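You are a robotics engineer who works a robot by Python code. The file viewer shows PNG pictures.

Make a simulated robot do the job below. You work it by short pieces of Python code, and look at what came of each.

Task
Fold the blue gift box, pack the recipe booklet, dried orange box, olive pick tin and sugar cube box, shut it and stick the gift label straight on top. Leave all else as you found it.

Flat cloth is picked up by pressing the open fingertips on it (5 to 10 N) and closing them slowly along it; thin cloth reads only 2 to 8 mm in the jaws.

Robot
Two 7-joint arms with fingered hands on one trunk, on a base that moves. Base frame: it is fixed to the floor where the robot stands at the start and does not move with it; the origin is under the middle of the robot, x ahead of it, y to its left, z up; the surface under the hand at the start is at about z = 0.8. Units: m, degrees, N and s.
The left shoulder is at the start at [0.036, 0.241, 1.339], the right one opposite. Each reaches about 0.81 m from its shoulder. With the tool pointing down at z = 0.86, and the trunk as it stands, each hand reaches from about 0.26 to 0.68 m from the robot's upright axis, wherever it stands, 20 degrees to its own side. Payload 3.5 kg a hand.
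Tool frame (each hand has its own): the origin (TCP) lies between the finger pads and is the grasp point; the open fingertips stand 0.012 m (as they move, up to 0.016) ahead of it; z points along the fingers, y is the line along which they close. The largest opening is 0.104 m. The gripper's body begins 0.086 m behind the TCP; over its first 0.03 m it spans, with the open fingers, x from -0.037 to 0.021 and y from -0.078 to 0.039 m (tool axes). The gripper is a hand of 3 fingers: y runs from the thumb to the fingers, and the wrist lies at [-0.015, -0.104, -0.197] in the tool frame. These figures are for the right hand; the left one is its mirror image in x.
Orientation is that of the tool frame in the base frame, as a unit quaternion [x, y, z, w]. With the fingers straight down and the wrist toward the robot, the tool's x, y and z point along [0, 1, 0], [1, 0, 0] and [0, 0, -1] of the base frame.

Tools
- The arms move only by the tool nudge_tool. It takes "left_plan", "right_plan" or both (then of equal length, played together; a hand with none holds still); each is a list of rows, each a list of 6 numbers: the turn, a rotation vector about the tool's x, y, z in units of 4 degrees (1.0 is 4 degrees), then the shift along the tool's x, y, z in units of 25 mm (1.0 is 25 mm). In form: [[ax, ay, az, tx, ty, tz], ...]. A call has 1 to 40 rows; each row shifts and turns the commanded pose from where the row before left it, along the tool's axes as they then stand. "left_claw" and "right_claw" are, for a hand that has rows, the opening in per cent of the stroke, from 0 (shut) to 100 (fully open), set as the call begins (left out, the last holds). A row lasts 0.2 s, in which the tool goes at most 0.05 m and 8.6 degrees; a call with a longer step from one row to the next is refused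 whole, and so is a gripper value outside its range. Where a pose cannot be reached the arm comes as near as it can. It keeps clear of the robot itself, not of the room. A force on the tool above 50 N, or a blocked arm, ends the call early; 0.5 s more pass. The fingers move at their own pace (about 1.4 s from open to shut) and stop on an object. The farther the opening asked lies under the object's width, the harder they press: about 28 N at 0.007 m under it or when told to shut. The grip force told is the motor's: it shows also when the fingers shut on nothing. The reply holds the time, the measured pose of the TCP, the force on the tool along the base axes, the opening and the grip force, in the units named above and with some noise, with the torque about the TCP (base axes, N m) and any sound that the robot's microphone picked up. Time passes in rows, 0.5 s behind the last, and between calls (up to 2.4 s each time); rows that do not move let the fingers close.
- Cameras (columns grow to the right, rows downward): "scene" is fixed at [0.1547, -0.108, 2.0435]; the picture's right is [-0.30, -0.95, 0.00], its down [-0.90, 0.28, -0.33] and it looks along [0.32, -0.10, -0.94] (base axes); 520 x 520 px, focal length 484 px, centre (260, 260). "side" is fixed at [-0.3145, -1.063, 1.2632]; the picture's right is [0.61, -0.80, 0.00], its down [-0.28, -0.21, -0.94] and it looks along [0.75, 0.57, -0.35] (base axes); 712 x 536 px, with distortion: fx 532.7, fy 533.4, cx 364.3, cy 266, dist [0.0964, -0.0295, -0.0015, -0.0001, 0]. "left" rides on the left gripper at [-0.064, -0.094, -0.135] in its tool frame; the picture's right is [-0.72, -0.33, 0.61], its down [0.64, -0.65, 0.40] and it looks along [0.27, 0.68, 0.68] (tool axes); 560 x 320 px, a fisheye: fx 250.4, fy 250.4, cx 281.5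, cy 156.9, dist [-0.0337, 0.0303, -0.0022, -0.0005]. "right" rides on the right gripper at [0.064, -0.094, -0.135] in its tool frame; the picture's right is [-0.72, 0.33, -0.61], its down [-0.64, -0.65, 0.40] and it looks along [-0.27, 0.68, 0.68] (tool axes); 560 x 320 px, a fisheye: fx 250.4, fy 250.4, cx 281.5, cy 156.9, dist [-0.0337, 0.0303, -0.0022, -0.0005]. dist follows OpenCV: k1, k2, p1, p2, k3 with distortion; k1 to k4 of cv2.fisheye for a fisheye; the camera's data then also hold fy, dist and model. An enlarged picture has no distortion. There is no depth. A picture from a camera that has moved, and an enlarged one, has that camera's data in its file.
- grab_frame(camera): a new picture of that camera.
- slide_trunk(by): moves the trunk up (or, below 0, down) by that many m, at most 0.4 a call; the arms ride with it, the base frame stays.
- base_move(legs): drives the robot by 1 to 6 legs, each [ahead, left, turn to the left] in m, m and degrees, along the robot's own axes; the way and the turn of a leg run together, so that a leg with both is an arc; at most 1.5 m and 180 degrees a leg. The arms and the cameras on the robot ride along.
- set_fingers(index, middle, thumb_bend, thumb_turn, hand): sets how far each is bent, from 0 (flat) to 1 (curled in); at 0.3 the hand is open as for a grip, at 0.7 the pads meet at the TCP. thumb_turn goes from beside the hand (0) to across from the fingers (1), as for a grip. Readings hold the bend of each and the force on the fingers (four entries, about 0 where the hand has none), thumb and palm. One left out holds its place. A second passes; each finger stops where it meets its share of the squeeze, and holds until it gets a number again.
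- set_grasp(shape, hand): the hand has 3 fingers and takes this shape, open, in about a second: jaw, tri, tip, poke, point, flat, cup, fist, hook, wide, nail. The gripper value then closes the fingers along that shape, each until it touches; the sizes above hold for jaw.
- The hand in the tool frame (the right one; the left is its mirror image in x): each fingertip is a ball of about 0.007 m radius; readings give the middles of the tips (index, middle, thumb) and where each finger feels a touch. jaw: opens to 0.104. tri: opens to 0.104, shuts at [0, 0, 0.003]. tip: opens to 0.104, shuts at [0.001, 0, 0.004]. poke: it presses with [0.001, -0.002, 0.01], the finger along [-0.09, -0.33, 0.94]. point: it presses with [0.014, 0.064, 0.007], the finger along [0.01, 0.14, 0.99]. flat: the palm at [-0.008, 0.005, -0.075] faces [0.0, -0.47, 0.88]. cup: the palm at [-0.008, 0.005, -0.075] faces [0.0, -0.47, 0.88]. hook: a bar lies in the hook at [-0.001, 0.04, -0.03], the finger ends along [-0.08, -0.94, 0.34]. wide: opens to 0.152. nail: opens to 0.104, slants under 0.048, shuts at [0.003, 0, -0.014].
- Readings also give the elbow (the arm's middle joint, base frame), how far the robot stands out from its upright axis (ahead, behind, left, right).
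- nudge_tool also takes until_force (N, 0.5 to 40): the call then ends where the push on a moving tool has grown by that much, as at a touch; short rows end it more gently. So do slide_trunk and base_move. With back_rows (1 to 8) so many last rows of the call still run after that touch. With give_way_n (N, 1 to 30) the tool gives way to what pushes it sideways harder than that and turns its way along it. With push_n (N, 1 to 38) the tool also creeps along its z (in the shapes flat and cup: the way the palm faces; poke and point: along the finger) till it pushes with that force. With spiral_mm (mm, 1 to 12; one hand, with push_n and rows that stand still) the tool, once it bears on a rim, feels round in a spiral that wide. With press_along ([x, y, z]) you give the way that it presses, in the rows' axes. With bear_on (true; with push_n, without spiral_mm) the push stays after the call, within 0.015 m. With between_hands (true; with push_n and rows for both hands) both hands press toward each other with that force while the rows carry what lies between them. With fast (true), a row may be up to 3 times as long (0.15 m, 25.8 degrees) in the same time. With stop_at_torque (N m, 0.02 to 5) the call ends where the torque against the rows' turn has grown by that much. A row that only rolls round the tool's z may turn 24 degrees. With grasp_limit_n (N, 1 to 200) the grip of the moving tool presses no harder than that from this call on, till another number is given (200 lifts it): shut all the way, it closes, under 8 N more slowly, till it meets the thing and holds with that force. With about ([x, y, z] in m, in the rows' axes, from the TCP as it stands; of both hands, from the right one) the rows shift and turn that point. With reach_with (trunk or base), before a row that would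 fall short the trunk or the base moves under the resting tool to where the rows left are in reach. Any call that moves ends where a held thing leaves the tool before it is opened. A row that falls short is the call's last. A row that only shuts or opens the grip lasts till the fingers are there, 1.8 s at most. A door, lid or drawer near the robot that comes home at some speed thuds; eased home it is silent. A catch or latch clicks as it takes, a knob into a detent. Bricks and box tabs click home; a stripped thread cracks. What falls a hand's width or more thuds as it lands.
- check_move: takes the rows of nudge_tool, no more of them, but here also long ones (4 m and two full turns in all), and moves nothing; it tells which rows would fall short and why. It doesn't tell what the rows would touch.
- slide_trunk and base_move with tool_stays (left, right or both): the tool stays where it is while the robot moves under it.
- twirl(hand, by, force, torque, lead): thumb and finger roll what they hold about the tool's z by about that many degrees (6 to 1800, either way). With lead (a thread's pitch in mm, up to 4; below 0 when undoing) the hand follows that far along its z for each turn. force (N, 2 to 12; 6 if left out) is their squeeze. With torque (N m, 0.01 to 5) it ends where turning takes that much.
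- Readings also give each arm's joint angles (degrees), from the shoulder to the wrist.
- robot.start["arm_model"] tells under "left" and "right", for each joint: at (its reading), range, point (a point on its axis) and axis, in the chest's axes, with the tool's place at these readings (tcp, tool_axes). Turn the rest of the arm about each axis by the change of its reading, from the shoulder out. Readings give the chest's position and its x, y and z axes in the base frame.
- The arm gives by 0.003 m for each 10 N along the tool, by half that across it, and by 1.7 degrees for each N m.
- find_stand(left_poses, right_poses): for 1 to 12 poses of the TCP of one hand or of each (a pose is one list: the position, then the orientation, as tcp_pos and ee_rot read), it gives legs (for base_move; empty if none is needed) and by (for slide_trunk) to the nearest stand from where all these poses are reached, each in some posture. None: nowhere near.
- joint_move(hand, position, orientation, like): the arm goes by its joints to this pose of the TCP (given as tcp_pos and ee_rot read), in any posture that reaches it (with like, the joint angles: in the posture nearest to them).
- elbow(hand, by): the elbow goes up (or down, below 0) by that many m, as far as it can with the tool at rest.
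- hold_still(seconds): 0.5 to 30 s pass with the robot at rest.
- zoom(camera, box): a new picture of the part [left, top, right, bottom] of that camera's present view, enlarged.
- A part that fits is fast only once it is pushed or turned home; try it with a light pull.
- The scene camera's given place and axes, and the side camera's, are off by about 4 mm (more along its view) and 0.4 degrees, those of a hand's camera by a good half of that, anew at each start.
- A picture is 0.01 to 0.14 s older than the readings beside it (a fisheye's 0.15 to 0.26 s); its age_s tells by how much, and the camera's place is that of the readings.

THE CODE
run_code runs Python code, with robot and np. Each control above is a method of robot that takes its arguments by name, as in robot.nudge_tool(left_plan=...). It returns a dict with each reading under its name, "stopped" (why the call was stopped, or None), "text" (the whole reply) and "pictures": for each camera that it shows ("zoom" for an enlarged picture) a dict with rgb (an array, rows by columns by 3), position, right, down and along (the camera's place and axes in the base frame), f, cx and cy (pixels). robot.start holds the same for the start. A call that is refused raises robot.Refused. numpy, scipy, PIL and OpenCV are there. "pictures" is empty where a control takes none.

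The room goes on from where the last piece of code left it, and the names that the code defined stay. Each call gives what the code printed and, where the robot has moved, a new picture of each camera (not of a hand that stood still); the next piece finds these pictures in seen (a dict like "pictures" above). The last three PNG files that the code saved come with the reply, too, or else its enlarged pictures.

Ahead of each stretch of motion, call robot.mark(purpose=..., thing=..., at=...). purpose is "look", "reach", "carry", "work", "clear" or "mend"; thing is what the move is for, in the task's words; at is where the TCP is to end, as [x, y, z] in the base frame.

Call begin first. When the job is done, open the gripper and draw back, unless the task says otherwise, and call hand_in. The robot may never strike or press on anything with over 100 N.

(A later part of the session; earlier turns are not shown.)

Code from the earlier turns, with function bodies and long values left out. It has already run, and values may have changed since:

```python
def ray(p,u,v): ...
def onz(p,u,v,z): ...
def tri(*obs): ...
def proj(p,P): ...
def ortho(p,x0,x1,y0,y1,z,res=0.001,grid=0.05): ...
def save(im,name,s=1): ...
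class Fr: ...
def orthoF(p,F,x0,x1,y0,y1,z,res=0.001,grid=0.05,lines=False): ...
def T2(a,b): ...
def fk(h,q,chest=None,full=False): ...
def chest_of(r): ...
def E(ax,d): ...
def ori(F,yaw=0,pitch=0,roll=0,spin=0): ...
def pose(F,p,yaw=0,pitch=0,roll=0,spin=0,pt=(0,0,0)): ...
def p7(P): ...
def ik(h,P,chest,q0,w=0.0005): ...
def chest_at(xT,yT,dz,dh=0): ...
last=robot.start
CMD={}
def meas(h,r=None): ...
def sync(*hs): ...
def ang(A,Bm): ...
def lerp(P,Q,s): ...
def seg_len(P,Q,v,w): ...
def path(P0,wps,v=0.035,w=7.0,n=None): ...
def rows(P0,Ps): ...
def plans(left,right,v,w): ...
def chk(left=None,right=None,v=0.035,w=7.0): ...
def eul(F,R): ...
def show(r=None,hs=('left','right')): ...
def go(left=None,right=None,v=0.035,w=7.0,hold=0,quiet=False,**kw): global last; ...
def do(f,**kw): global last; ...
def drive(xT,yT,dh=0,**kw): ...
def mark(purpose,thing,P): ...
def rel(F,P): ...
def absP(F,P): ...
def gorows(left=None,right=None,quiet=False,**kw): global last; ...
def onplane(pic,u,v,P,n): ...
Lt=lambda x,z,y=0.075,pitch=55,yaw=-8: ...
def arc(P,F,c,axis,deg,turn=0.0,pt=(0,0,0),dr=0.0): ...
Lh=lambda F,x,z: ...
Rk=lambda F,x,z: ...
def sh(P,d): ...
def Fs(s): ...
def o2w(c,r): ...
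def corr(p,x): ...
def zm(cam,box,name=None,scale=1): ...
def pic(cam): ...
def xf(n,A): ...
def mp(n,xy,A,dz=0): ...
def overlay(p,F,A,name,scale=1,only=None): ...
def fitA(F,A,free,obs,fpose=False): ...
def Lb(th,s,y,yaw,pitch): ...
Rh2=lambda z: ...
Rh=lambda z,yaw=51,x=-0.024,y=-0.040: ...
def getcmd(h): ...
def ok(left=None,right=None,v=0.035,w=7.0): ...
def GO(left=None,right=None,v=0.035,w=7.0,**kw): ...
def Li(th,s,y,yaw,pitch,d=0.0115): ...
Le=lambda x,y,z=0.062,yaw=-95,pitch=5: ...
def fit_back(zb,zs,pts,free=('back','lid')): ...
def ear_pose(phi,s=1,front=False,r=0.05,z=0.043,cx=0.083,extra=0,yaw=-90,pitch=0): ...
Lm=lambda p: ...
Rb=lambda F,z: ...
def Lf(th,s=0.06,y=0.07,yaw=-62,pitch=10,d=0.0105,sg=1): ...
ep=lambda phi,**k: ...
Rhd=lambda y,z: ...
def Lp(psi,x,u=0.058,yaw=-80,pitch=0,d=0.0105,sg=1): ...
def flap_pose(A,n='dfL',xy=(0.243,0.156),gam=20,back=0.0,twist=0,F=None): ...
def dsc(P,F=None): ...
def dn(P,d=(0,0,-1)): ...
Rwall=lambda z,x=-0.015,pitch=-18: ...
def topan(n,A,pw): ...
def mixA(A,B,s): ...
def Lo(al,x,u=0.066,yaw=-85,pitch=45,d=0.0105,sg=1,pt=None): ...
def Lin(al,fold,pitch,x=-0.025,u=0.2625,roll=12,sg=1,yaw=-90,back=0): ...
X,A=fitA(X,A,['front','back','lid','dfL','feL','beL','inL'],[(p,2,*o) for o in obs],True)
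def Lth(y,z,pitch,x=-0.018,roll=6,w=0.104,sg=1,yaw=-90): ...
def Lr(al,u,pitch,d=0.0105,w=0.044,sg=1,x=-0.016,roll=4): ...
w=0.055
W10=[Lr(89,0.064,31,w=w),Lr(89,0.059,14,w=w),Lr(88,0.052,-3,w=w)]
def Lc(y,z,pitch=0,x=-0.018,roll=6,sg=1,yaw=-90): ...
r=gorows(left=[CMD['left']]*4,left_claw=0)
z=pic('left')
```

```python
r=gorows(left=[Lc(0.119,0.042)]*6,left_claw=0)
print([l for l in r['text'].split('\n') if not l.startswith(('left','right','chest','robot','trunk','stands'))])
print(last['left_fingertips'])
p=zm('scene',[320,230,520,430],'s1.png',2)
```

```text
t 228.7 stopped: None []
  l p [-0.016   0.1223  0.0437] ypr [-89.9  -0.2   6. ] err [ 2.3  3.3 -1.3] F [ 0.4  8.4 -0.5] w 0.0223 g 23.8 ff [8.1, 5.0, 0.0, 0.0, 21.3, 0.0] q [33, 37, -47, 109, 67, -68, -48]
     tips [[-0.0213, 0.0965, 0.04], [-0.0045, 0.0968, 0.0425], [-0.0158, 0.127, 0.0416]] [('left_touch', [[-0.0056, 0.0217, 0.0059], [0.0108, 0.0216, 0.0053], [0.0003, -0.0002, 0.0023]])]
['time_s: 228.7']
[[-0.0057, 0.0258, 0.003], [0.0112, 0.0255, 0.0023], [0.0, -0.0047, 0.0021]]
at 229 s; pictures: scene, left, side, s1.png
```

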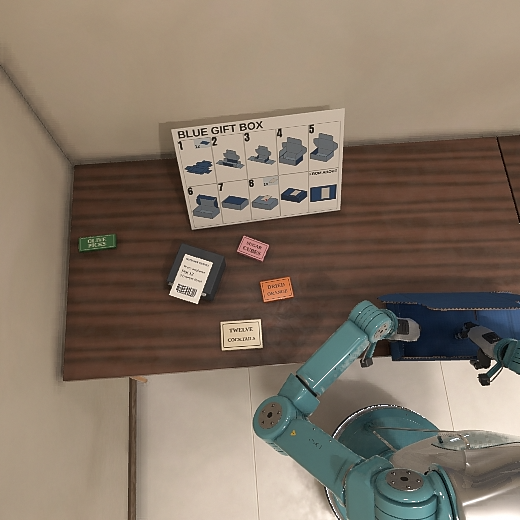

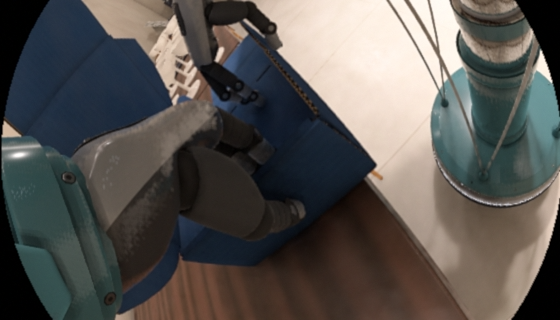

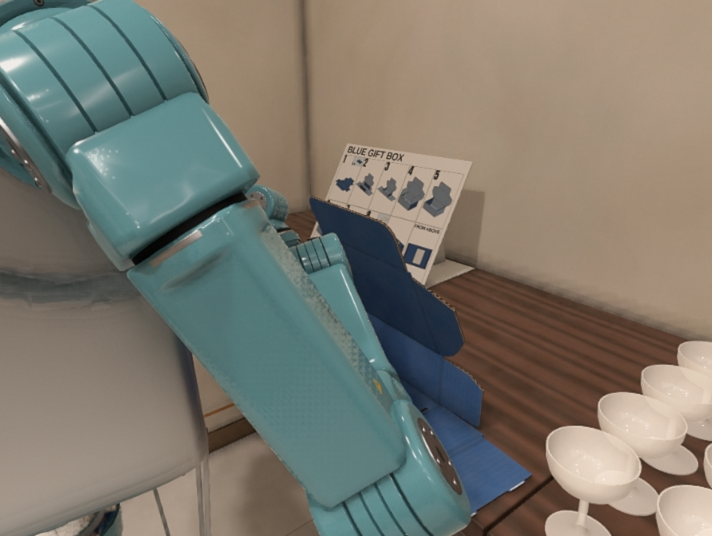

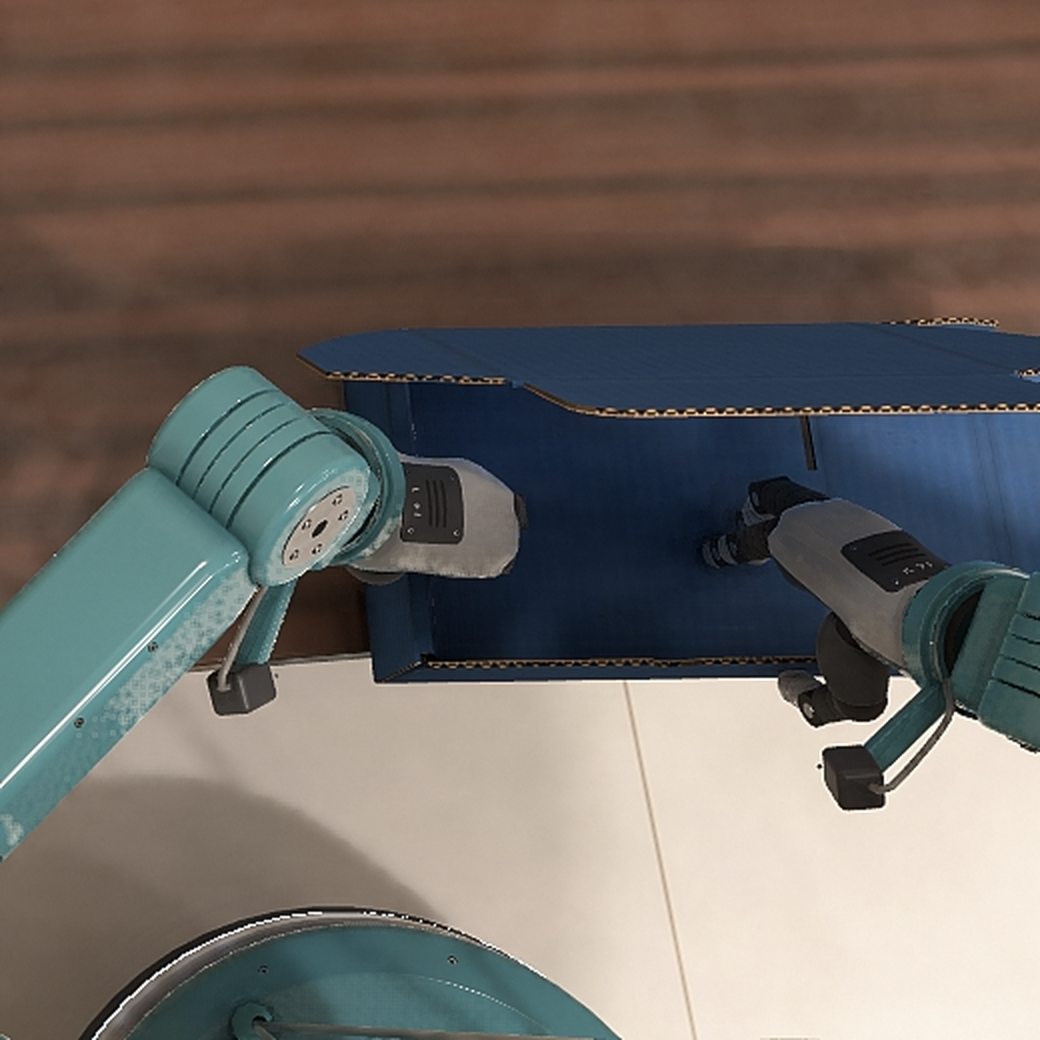

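```python
def snd(r=None):
    r=r or last
    print({k:r[k] for k in r if 'sound' in k or 'heard' in k},[l for l in r['text'].split('\n') if not l.startswith(('left','right','chest','robot','trunk','stands','time_s'))])
r=gorows(left=[Lc(0.122,0.043),Lc(0.125,0.043),Lc(0.127,0.043)]+[Lc(0.127,0.043)]*4,left_claw=0,grasp_limit_n=40)
snd();print(last['left_fingertips'])
p=zm('scene',[370,290,450,370],'s1.png',2)
```

```text
t 230.1 stopped: None []
  l p [-0.018   0.1253  0.0443] ypr [-90.    0.3   5.8] err [ 0.4 -1.7 -1.7] F [ 0.3 -4.2 -5. ] w 0.0228 g 28.2 ff [13.7, 9.2, 0.1, 0.0, 19.3, 0.0] q [32, 38, -47, 110, 68, -68, -48]
     tips [[-0.0234, 0.0964, 0.0392], [-0.0064, 0.0978, 0.0412], [-0.0189, 0.1271, 0.0435]] [('left_touch', [[-0.0054, 0.0251, 0.0043], [0.0108, 0.0245, 0.0055], [-0.0008, 0.0028, 0.0009]])]
{} []
[[-0.006, 0.0289, 0.0047], [0.0112, 0.0275, 0.0044], [-0.001, -0.0018, 0.0007]]
at 230 s; pictures: scene, left, side, s1.png
```

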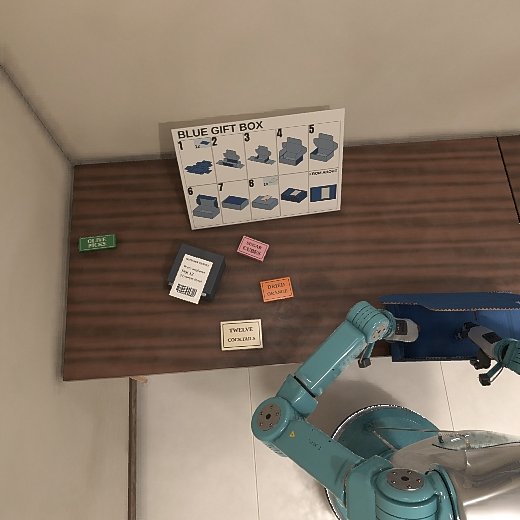

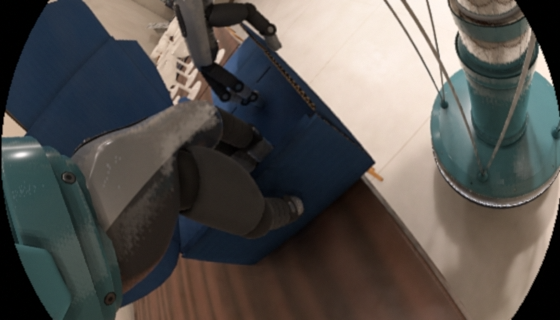

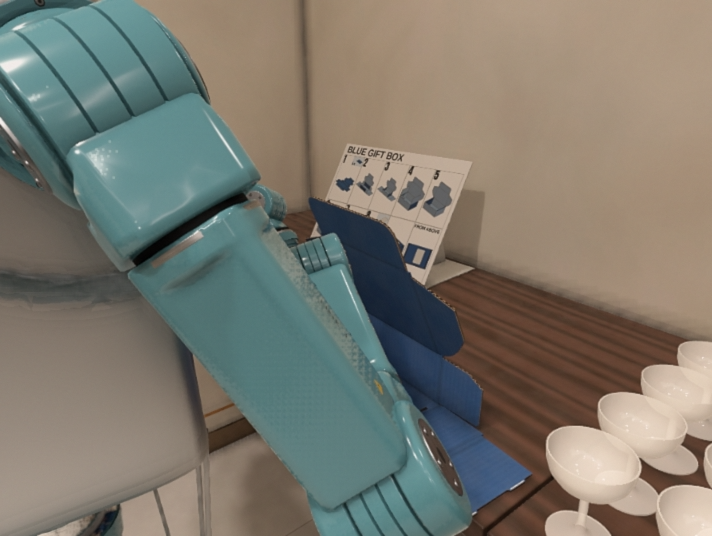

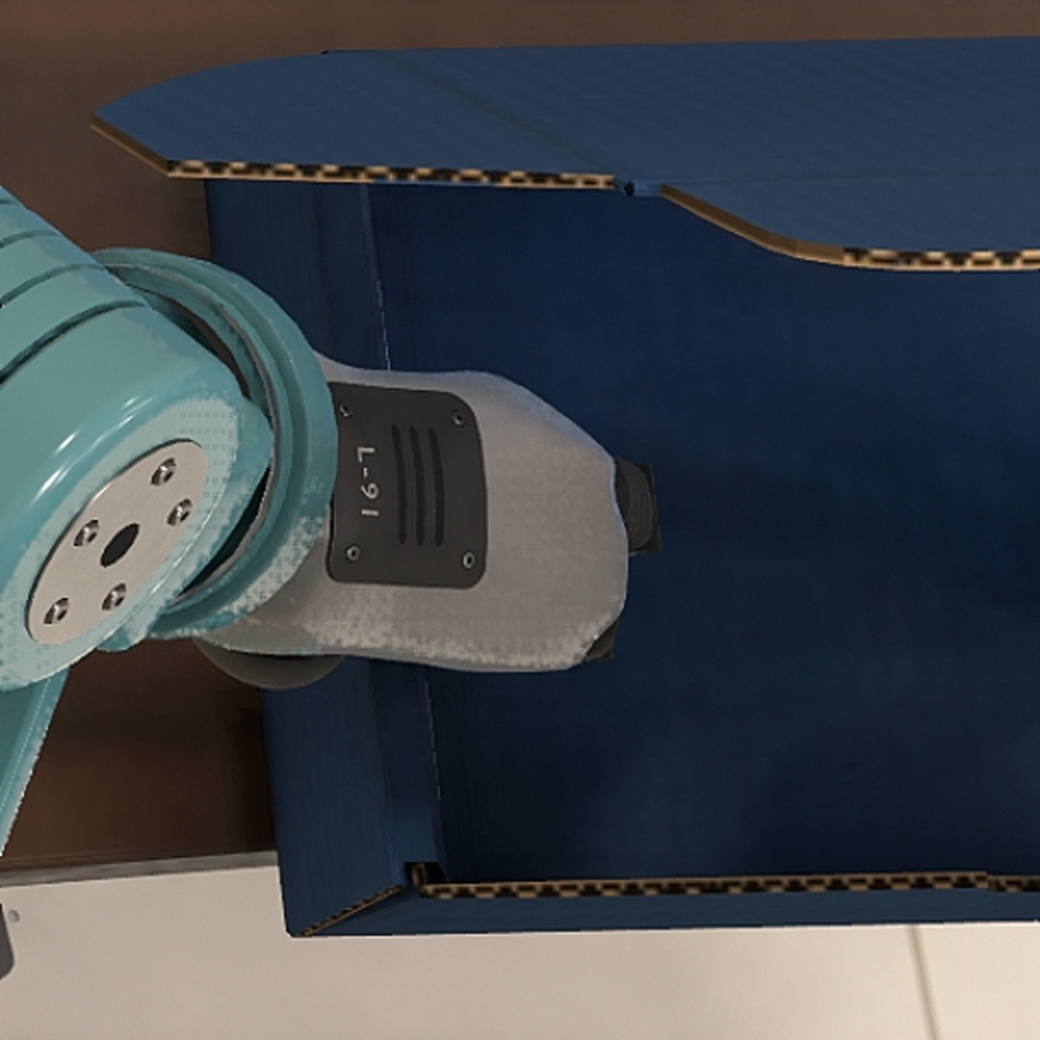

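```python
z=pic('right');im=np.clip(z['rgb'].astype(float)*2.0,0,255).astype(np.uint8);save(im[:160,60:340],'r.png',4)
zl=zm('left',[260,70,400,190]);save(np.clip(zl['rgb'].astype(float)*2.2,0,255).astype(np.uint8),'lz.png',2)
ps=zm('scene',[386,332,416,362]);save(np.clip(ps['rgb'].astype(float)*2.0,0,255).astype(np.uint8),'sz.png',2)
for uv in [(428,690),(440,850)]:
    print(X.l(onz(p,uv[0]/2,uv[1]/2,0.803)).round(4),X.l(onz(p,uv[0]/2,uv[1]/2,0.885)).round(4))
```

```text
[-0.032   0.0871  0.003 ] [-0.0452  0.1117  0.085 ]
[-0.0637  0.0884  0.003 ] [-0.0748  0.1128  0.085 ]
at 230 s; pictures: r.png, lz.png, sz.png
```

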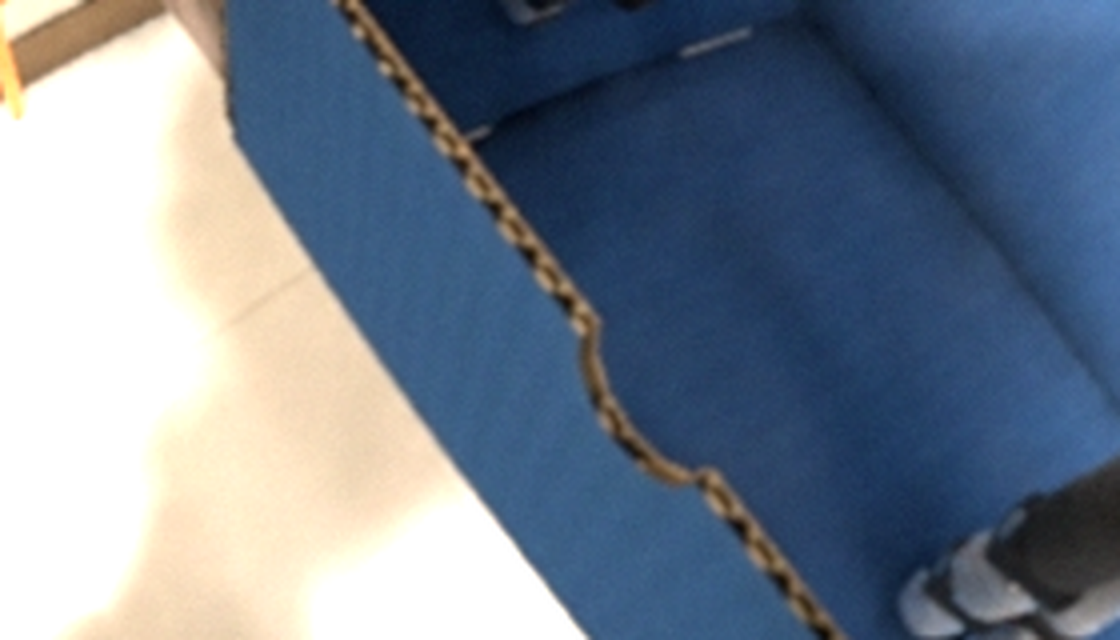

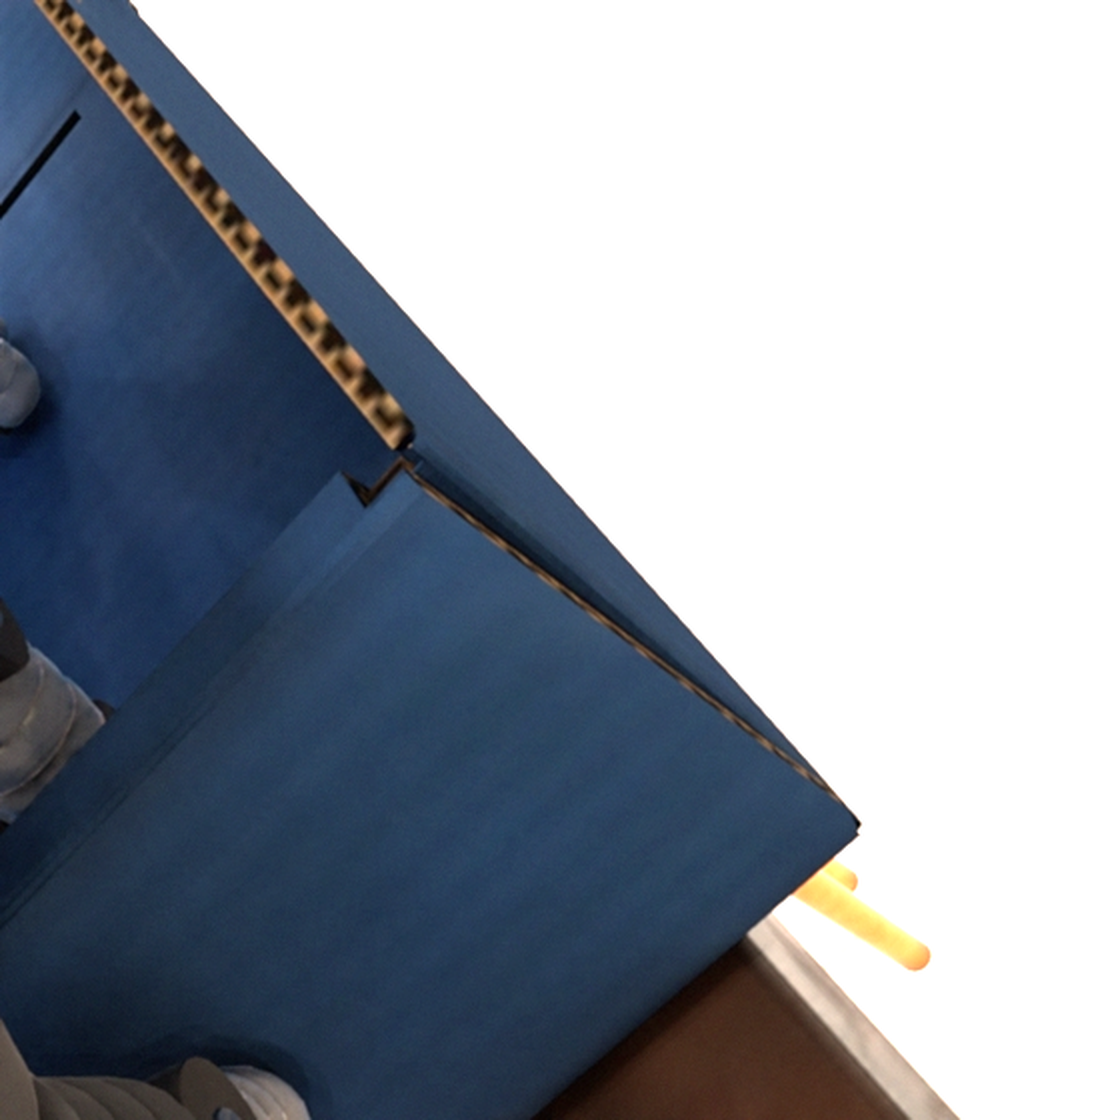

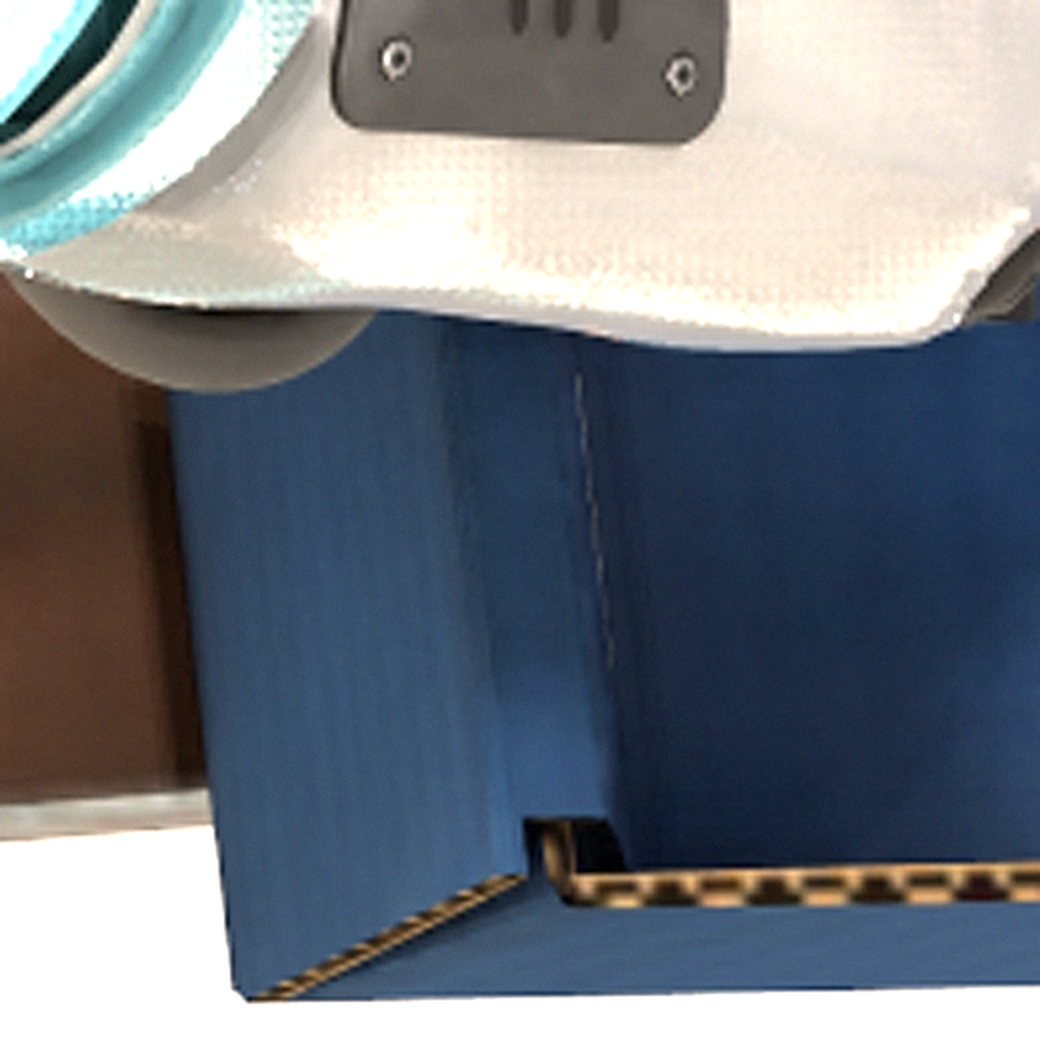

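```python
def Lc2(y,z,pitch=0,cy=0.0125,x=-0.018,roll=6,sg=1,yaw=-90): return pose(X,[x,sg*y,z],sg*yaw,pitch,sg*roll,pt=(0,cy,0.003))
W=[Lc2(0.1115,0.033,-3),Lc2(0.110,0.022,-6),Lc2(0.112,0.023,0),Lc2(0.114,0.024,6),Lc2(0.115,0.025,10)]
r=GO(left=W,v=0.005,w=3,hold=3)
snd();print(last['left_fingertips']);show(hs=('right',))
z=pic('right');im=np.clip(z['rgb'].astype(float)*2.0,0,255).astype(np.uint8);save(im[:160,60:340],'r.png',4)
p=zm('scene',[370,290,450,370],'s1.png',2)
```

```text
t 232.8 stopped: None []
  l p [-0.0168  0.1261  0.0372] ypr [-90.1  11.2   6.7] err [ 1.5 -1.8 11.4] F [-3.6  4.  24.3] w 0.0262 g 27.3 ff [17.1, 11.3, 0.0, 0.0, 30.1, 0.0] q [27, 40, -42, 105, 81, -59, -62]
     tips [[-0.0222, 0.096, 0.0386], [-0.0057, 0.0961, 0.0395], [-0.0169, 0.1264, 0.0367]] [('left_touch', [[-0.0061, 0.0272, 0.0038], [0.011, 0.0259, 0.0049], [0.0, 0.0046, 0.0009]])]
{} []
[[-0.0058, 0.0298, 0.0038], [0.0107, 0.0298, 0.0048], [-0.0001, -0.0004, 0.0004]]
t 232.8 stopped: None []
  r p [-0.0701 -0.0701  0.029 ] ypr [ 12.3 -16.3  -0.1] err [4.  2.3 7.4] F [ 0.1 -1.7 20.4] w 0.0608 g 10.8 ff [0.1, 20.2, 0.1, 0.0, 1.4, 0.0] q [28, 27, -60, 124, 16, -97, 56]
     tips [[-0.0179, -0.0528, 0.0099], [-0.0162, -0.0707, 0.0104], [-0.0857, -0.0672, 0.0393]] [('right_touch', [None, [-0.0082, 0.0573, 0.0108], [0.0044, -0.011, -0.0084]])]
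at 233 s; pictures: scene, left, side, r.png, s1.png
```

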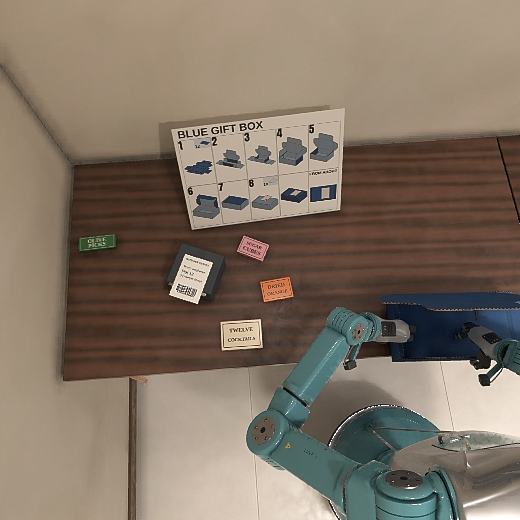

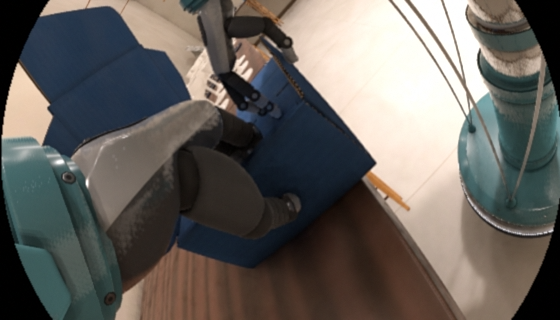

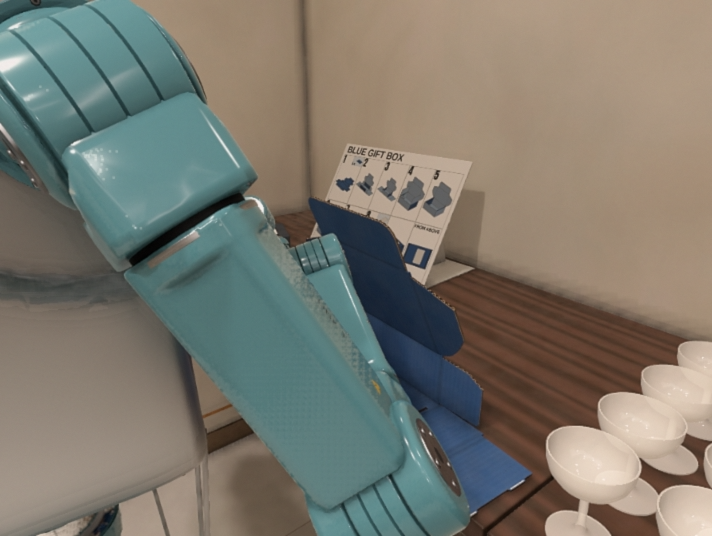

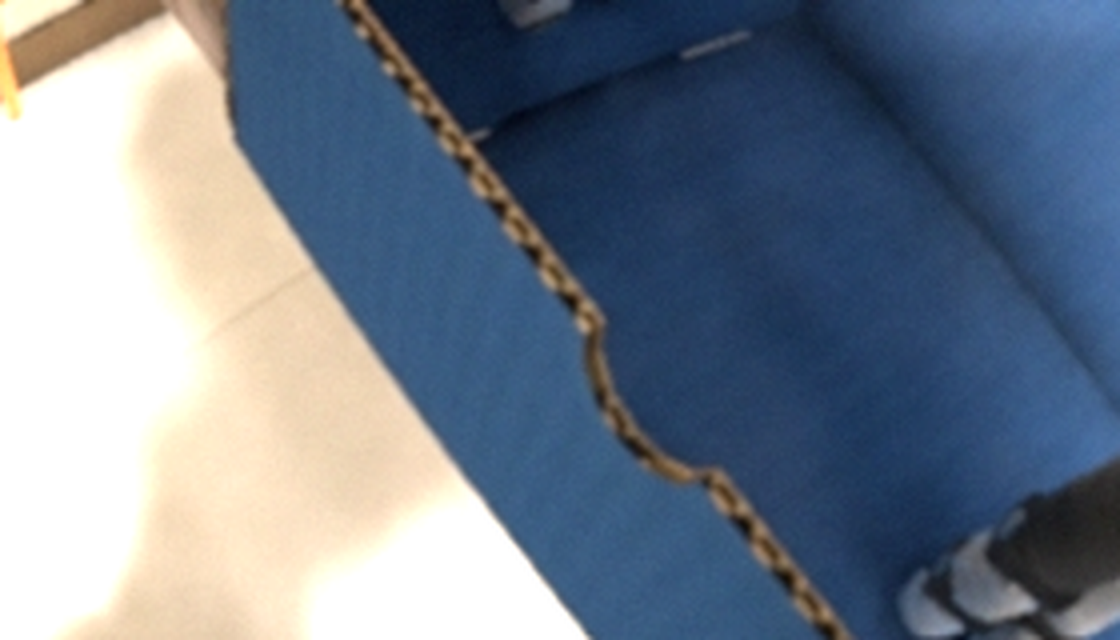

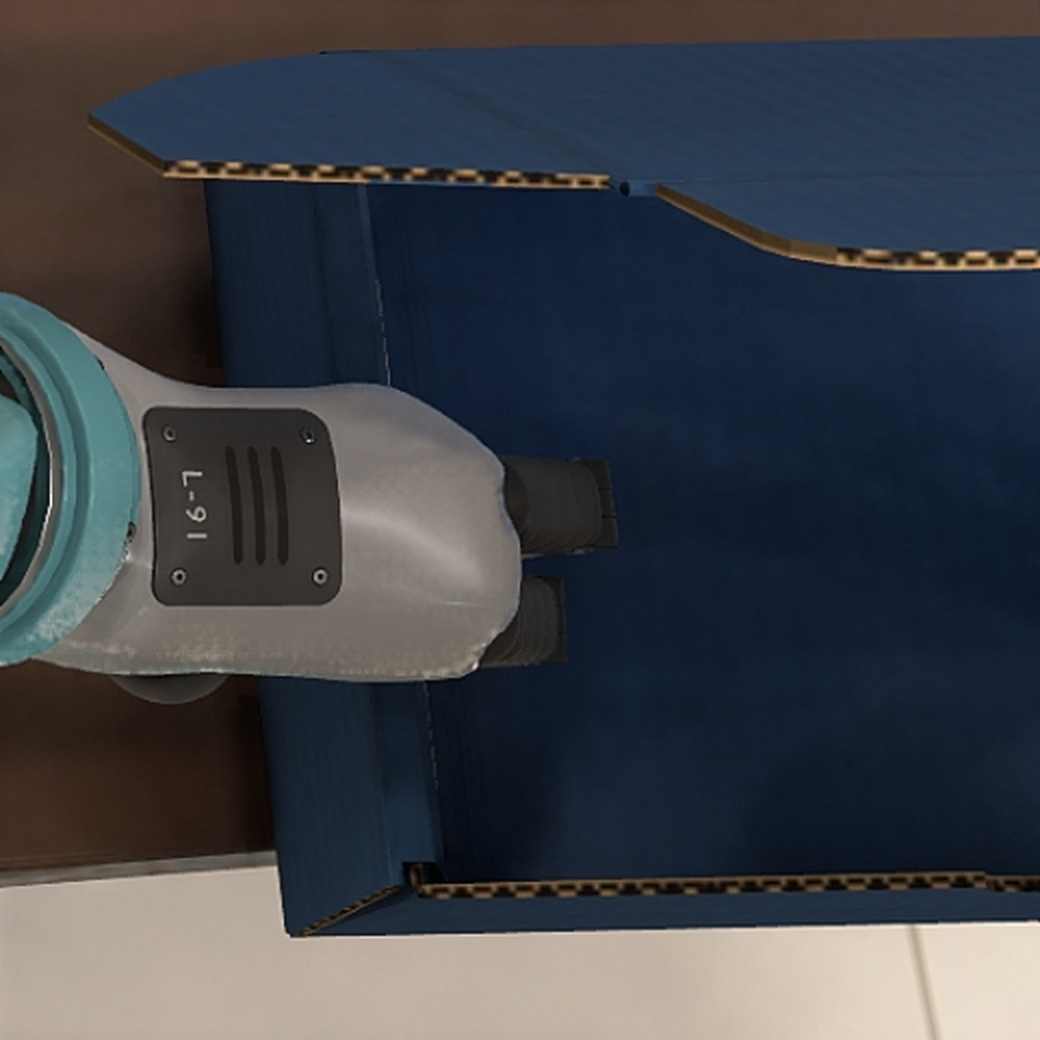

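```python
print(X.R.T@np.array(last['left_torque']))
W=[Lc2(0.115,0.036,11),Lc2(0.116,0.040,15),Lc2(0.117,0.0415,20)]
r=GO(left=W,v=0.004,w=2,hold=3)
snd();print(last['left_fingertips'],X.R.T@np.array(last['left_torque']));show(hs=('right',))
z=pic('right');im=np.clip(z['rgb'].astype(float)*2.0,0,255).astype(np.uint8);save(im[:160,60:340],'r.png',4)
p=zm('scene',[370,290,450,370],'s1.png',2)
```

```text
[-0.30741798 -0.01985405 -0.1       ]
t 235.1 stopped: None []
  l p [-0.0178  0.1293  0.0385] ypr [-90.1  19.9   5.9] err [ 0.5 -0.4 -1.5] F [ 0.8 -2.5  0.4] w 0.022 g 27.8 ff [13.2, 8.4, 0.1, 0.1, 20.5, 0.1] q [23, 40, -38, 100, 93, -58, -74]
     tips [[-0.0243, 0.1, 0.0439], [-0.0078, 0.1003, 0.0447], [-0.0191, 0.1275, 0.0392]] [('left_touch', [[-0.0071, 0.0245, 0.0041], [0.0104, 0.0252, 0.0041], [-0.0005, 0.0068, 0.0007]])]
{} []
[[-0.0069, 0.0294, 0.0042], [0.0096, 0.0294, 0.0051], [-0.0013, 0.002, -0.0002]] [ 0.160947   -0.01400227  0.        ]
t 235.1 stopped: None []
  r p [-0.0705 -0.0704  0.0301] ypr [ 12.3 -16.3  -0.1] err [3.6 1.9 8.5] F [-1.7 -0.9 21.1] w 0.0617 g 11.4 ff [0.0, 20.9, 0.0, 0.0, 2.2, 0.1] q [28, 27, -60, 124, 16, -97, 56]
     tips [[-0.0183, -0.0532, 0.011], [-0.0166, -0.071, 0.0115], [-0.0868, -0.068, 0.041]] [('right_touch', [None, [-0.008, 0.0557, 0.011], [0.0045, -0.0117, -0.0082]])]
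at 236 s; pictures: scene, left, side, r.png, s1.png
```

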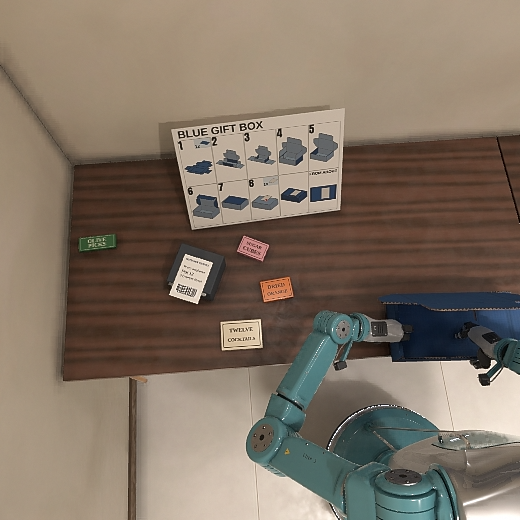

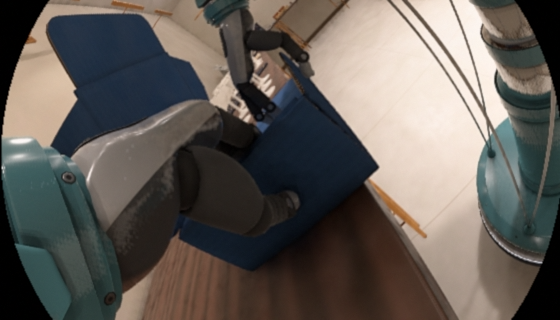

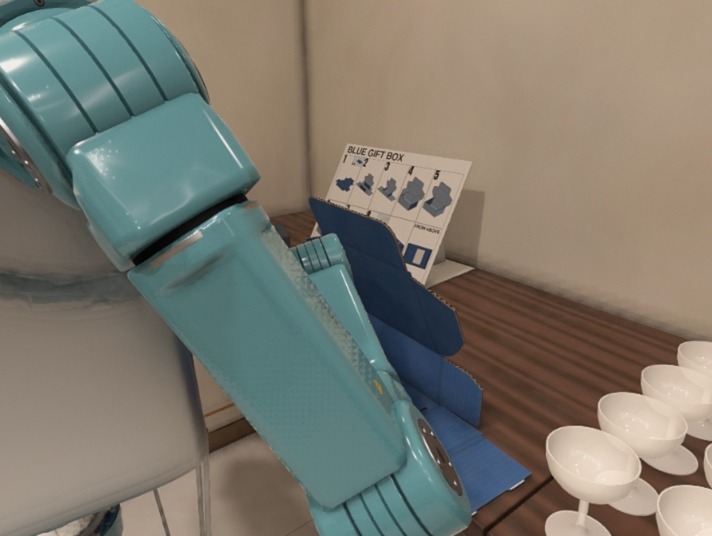

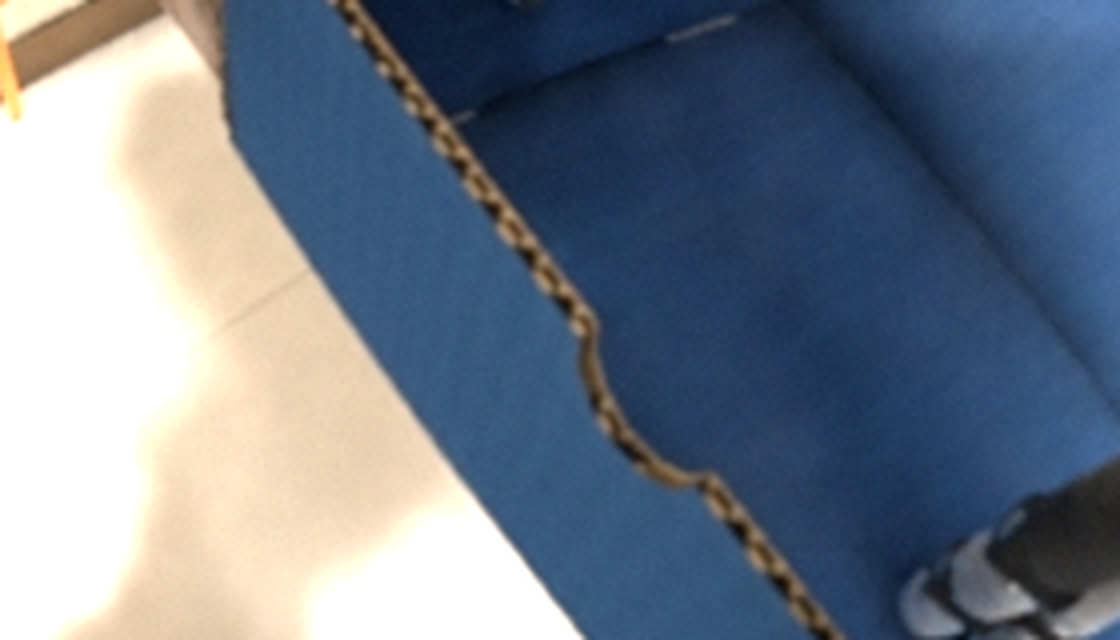

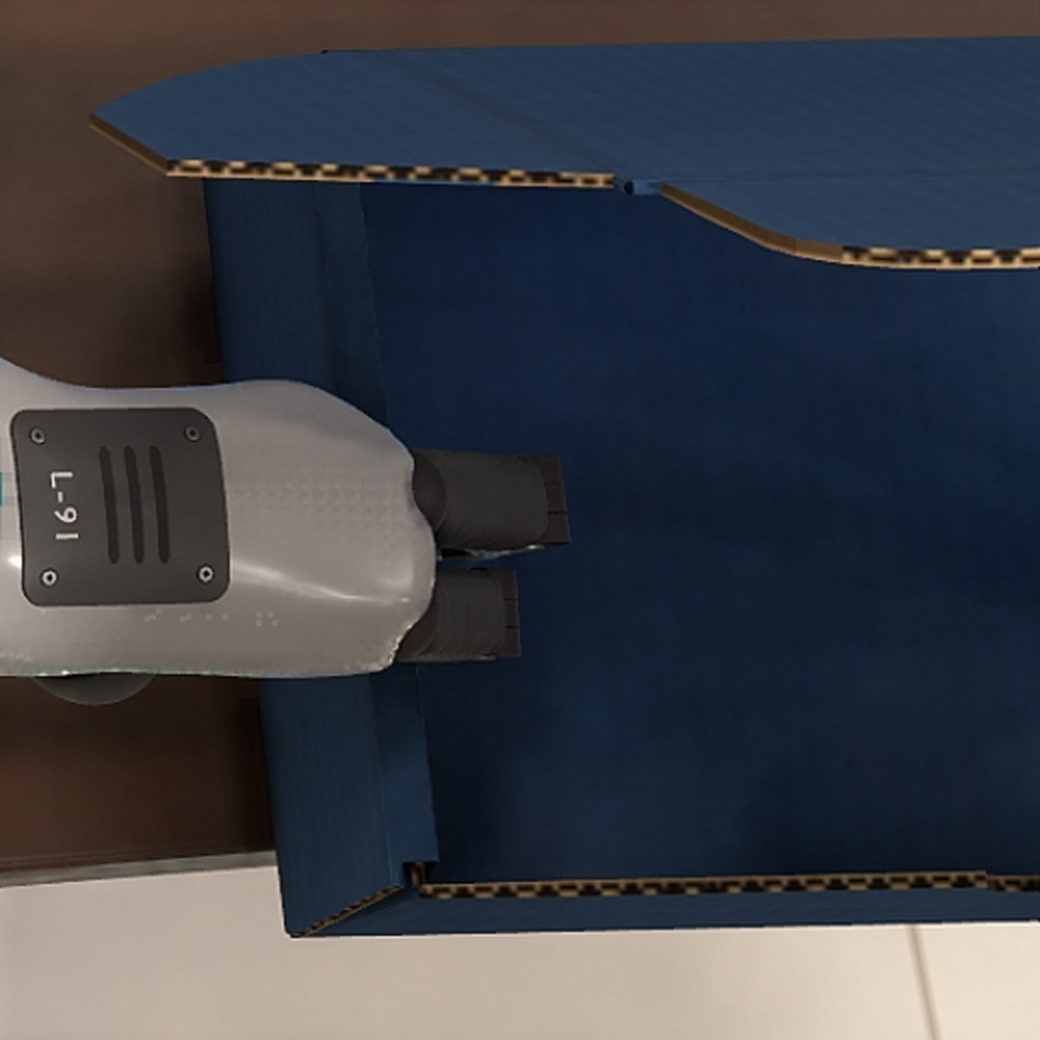

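```python
k=dict(cy=0.0155)
W=[Lc2(0.1135,0.040,8,**k),Lc2(0.112,0.030,-3,**k),Lc2(0.1105,0.020,-10,**k)]
r=GO(left=W,v=0.006,w=5,left_claw=0,grasp_limit_n=6,hold=1)
snd();print(last['left_fingertips'])
z=pic('right');im=np.clip(z['rgb'].astype(float)*2.0,0,255).astype(np.uint8);save(im[:160,60:340],'r.png',4)
```

```text
t 238.7 stopped: None []
  l p [-0.0146  0.1243  0.0297] ypr [-89.8  -9.3   6.4] err [ 3.7 -0.9  4.1] F [ 0.5 -1.2  7.8] w 0.0227 g 5.7 ff [2.8, 3.4, 0.0, 0.1, 4.7, 0.0] q [36, 35, -53, 109, 58, -73, -42]
     tips [[-0.0199, 0.0956, 0.0207], [-0.0033, 0.0967, 0.0237], [-0.0143, 0.1277, 0.0288]] [('left_touch', [[-0.007, 0.0249, 0.006], [0.0109, 0.0244, 0.0052], [0.0003, 0.0029, 0.0016]])]
{} []
[[-0.0058, 0.0298, 0.0036], [0.011, 0.0283, 0.0027], [0.0002, -0.0032, 0.0015]]
at 239 s; pictures: scene, left, side, r.png
```

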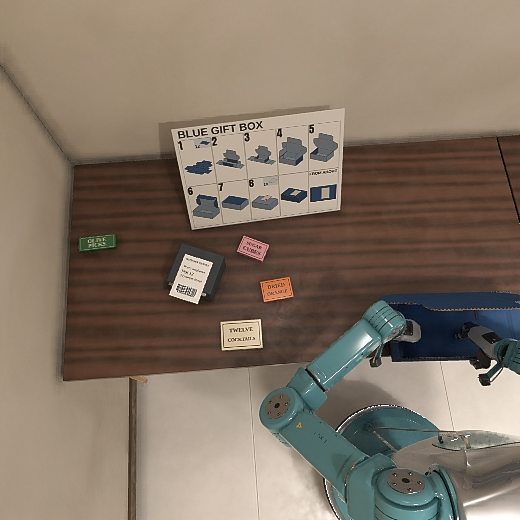

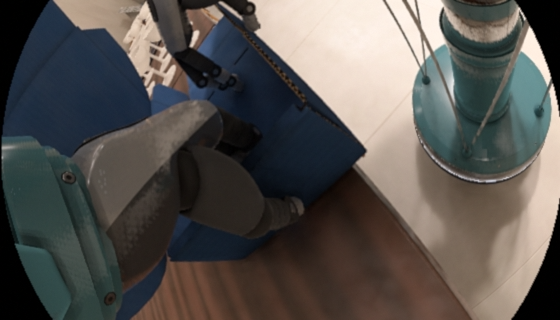

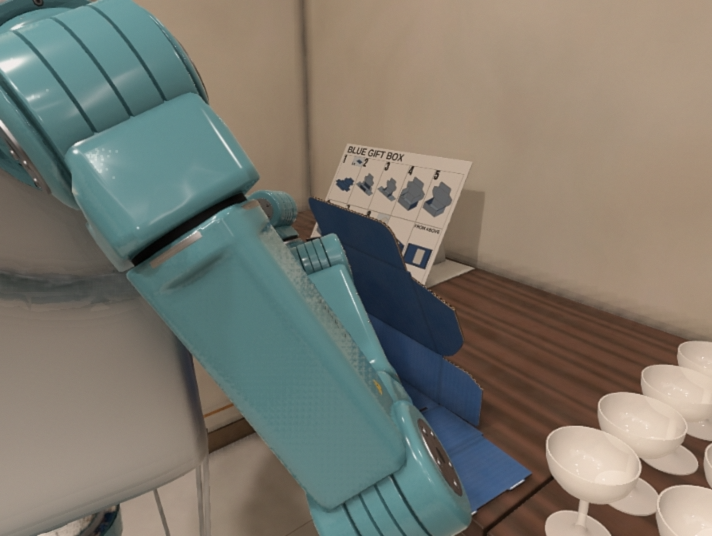

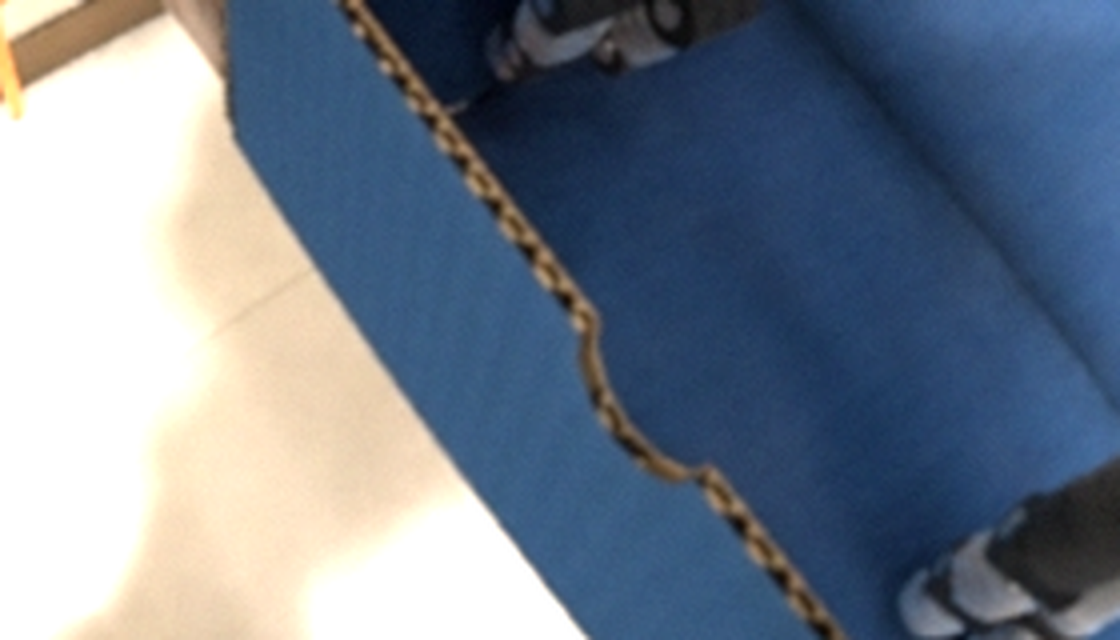

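```python
W=[Lc2(0.112,0.0245,-9,**k),Lc2(0.113,0.0255,-7,**k),Lc2(0.115,0.026,0,**k),Lc2(0.117,0.027,7,**k)]
r=GO(left=W,v=0.002,w=2,left_claw=0,grasp_limit_n=40,hold=4)
snd();print(last['left_fingertips'],X.R.T@np.array(last['left_torque']));show(hs=('right',))
z=pic('right');im=np.clip(z['rgb'].astype(float)*2.0,0,255).astype(np.uint8);save(im[:160,60:340],'r.png',4)
```

```text
t 241.9 stopped: None []
  l p [-0.0176  0.1335  0.0266] ypr [-90.1   7.1   6.2] err [ 0.7  0.7 -1.5] F [-0.  -2.   0.5] w 0.0159 g 27.9 ff [14.5, 8.7, 0.1, 0.0, 20.6, 0.0] q [28, 40, -45, 105, 77, -60, -59]
     tips [[-0.023, 0.1091, 0.025], [-0.0044, 0.1083, 0.0264], [-0.018, 0.1279, 0.0283]] [('left_touch', [[-0.0055, 0.0203, 0.0026], [0.0128, 0.0199, 0.0034], [0.0006, 0.0111, 0.0]])]
{} []
[[-0.0058, 0.024, 0.004], [0.0128, 0.0249, 0.0047], [-0.0003, 0.0057, -0.001]] [0.23173034 0.02830279 0.02      ]
t 241.9 stopped: None []
  r p [-0.0697 -0.071   0.0298] ypr [ 12.3 -16.6  -0. ] err [4.4 1.3 8.2] F [-0.5 -0.7 20. ] w 0.0615 g 10.7 ff [0.0, 20.4, 0.0, 0.1, 1.8, 0.1] q [28, 27, -59, 124, 16, -97, 56]
     tips [[-0.0176, -0.0538, 0.0105], [-0.0176, -0.0713, 0.0121], [-0.0859, -0.0681, 0.0407]] [('right_touch', [None, [-0.0079, 0.0561, 0.011], [0.0052, -0.0111, -0.0081]])]
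at 242 s; pictures: scene, left, side, r.png
```

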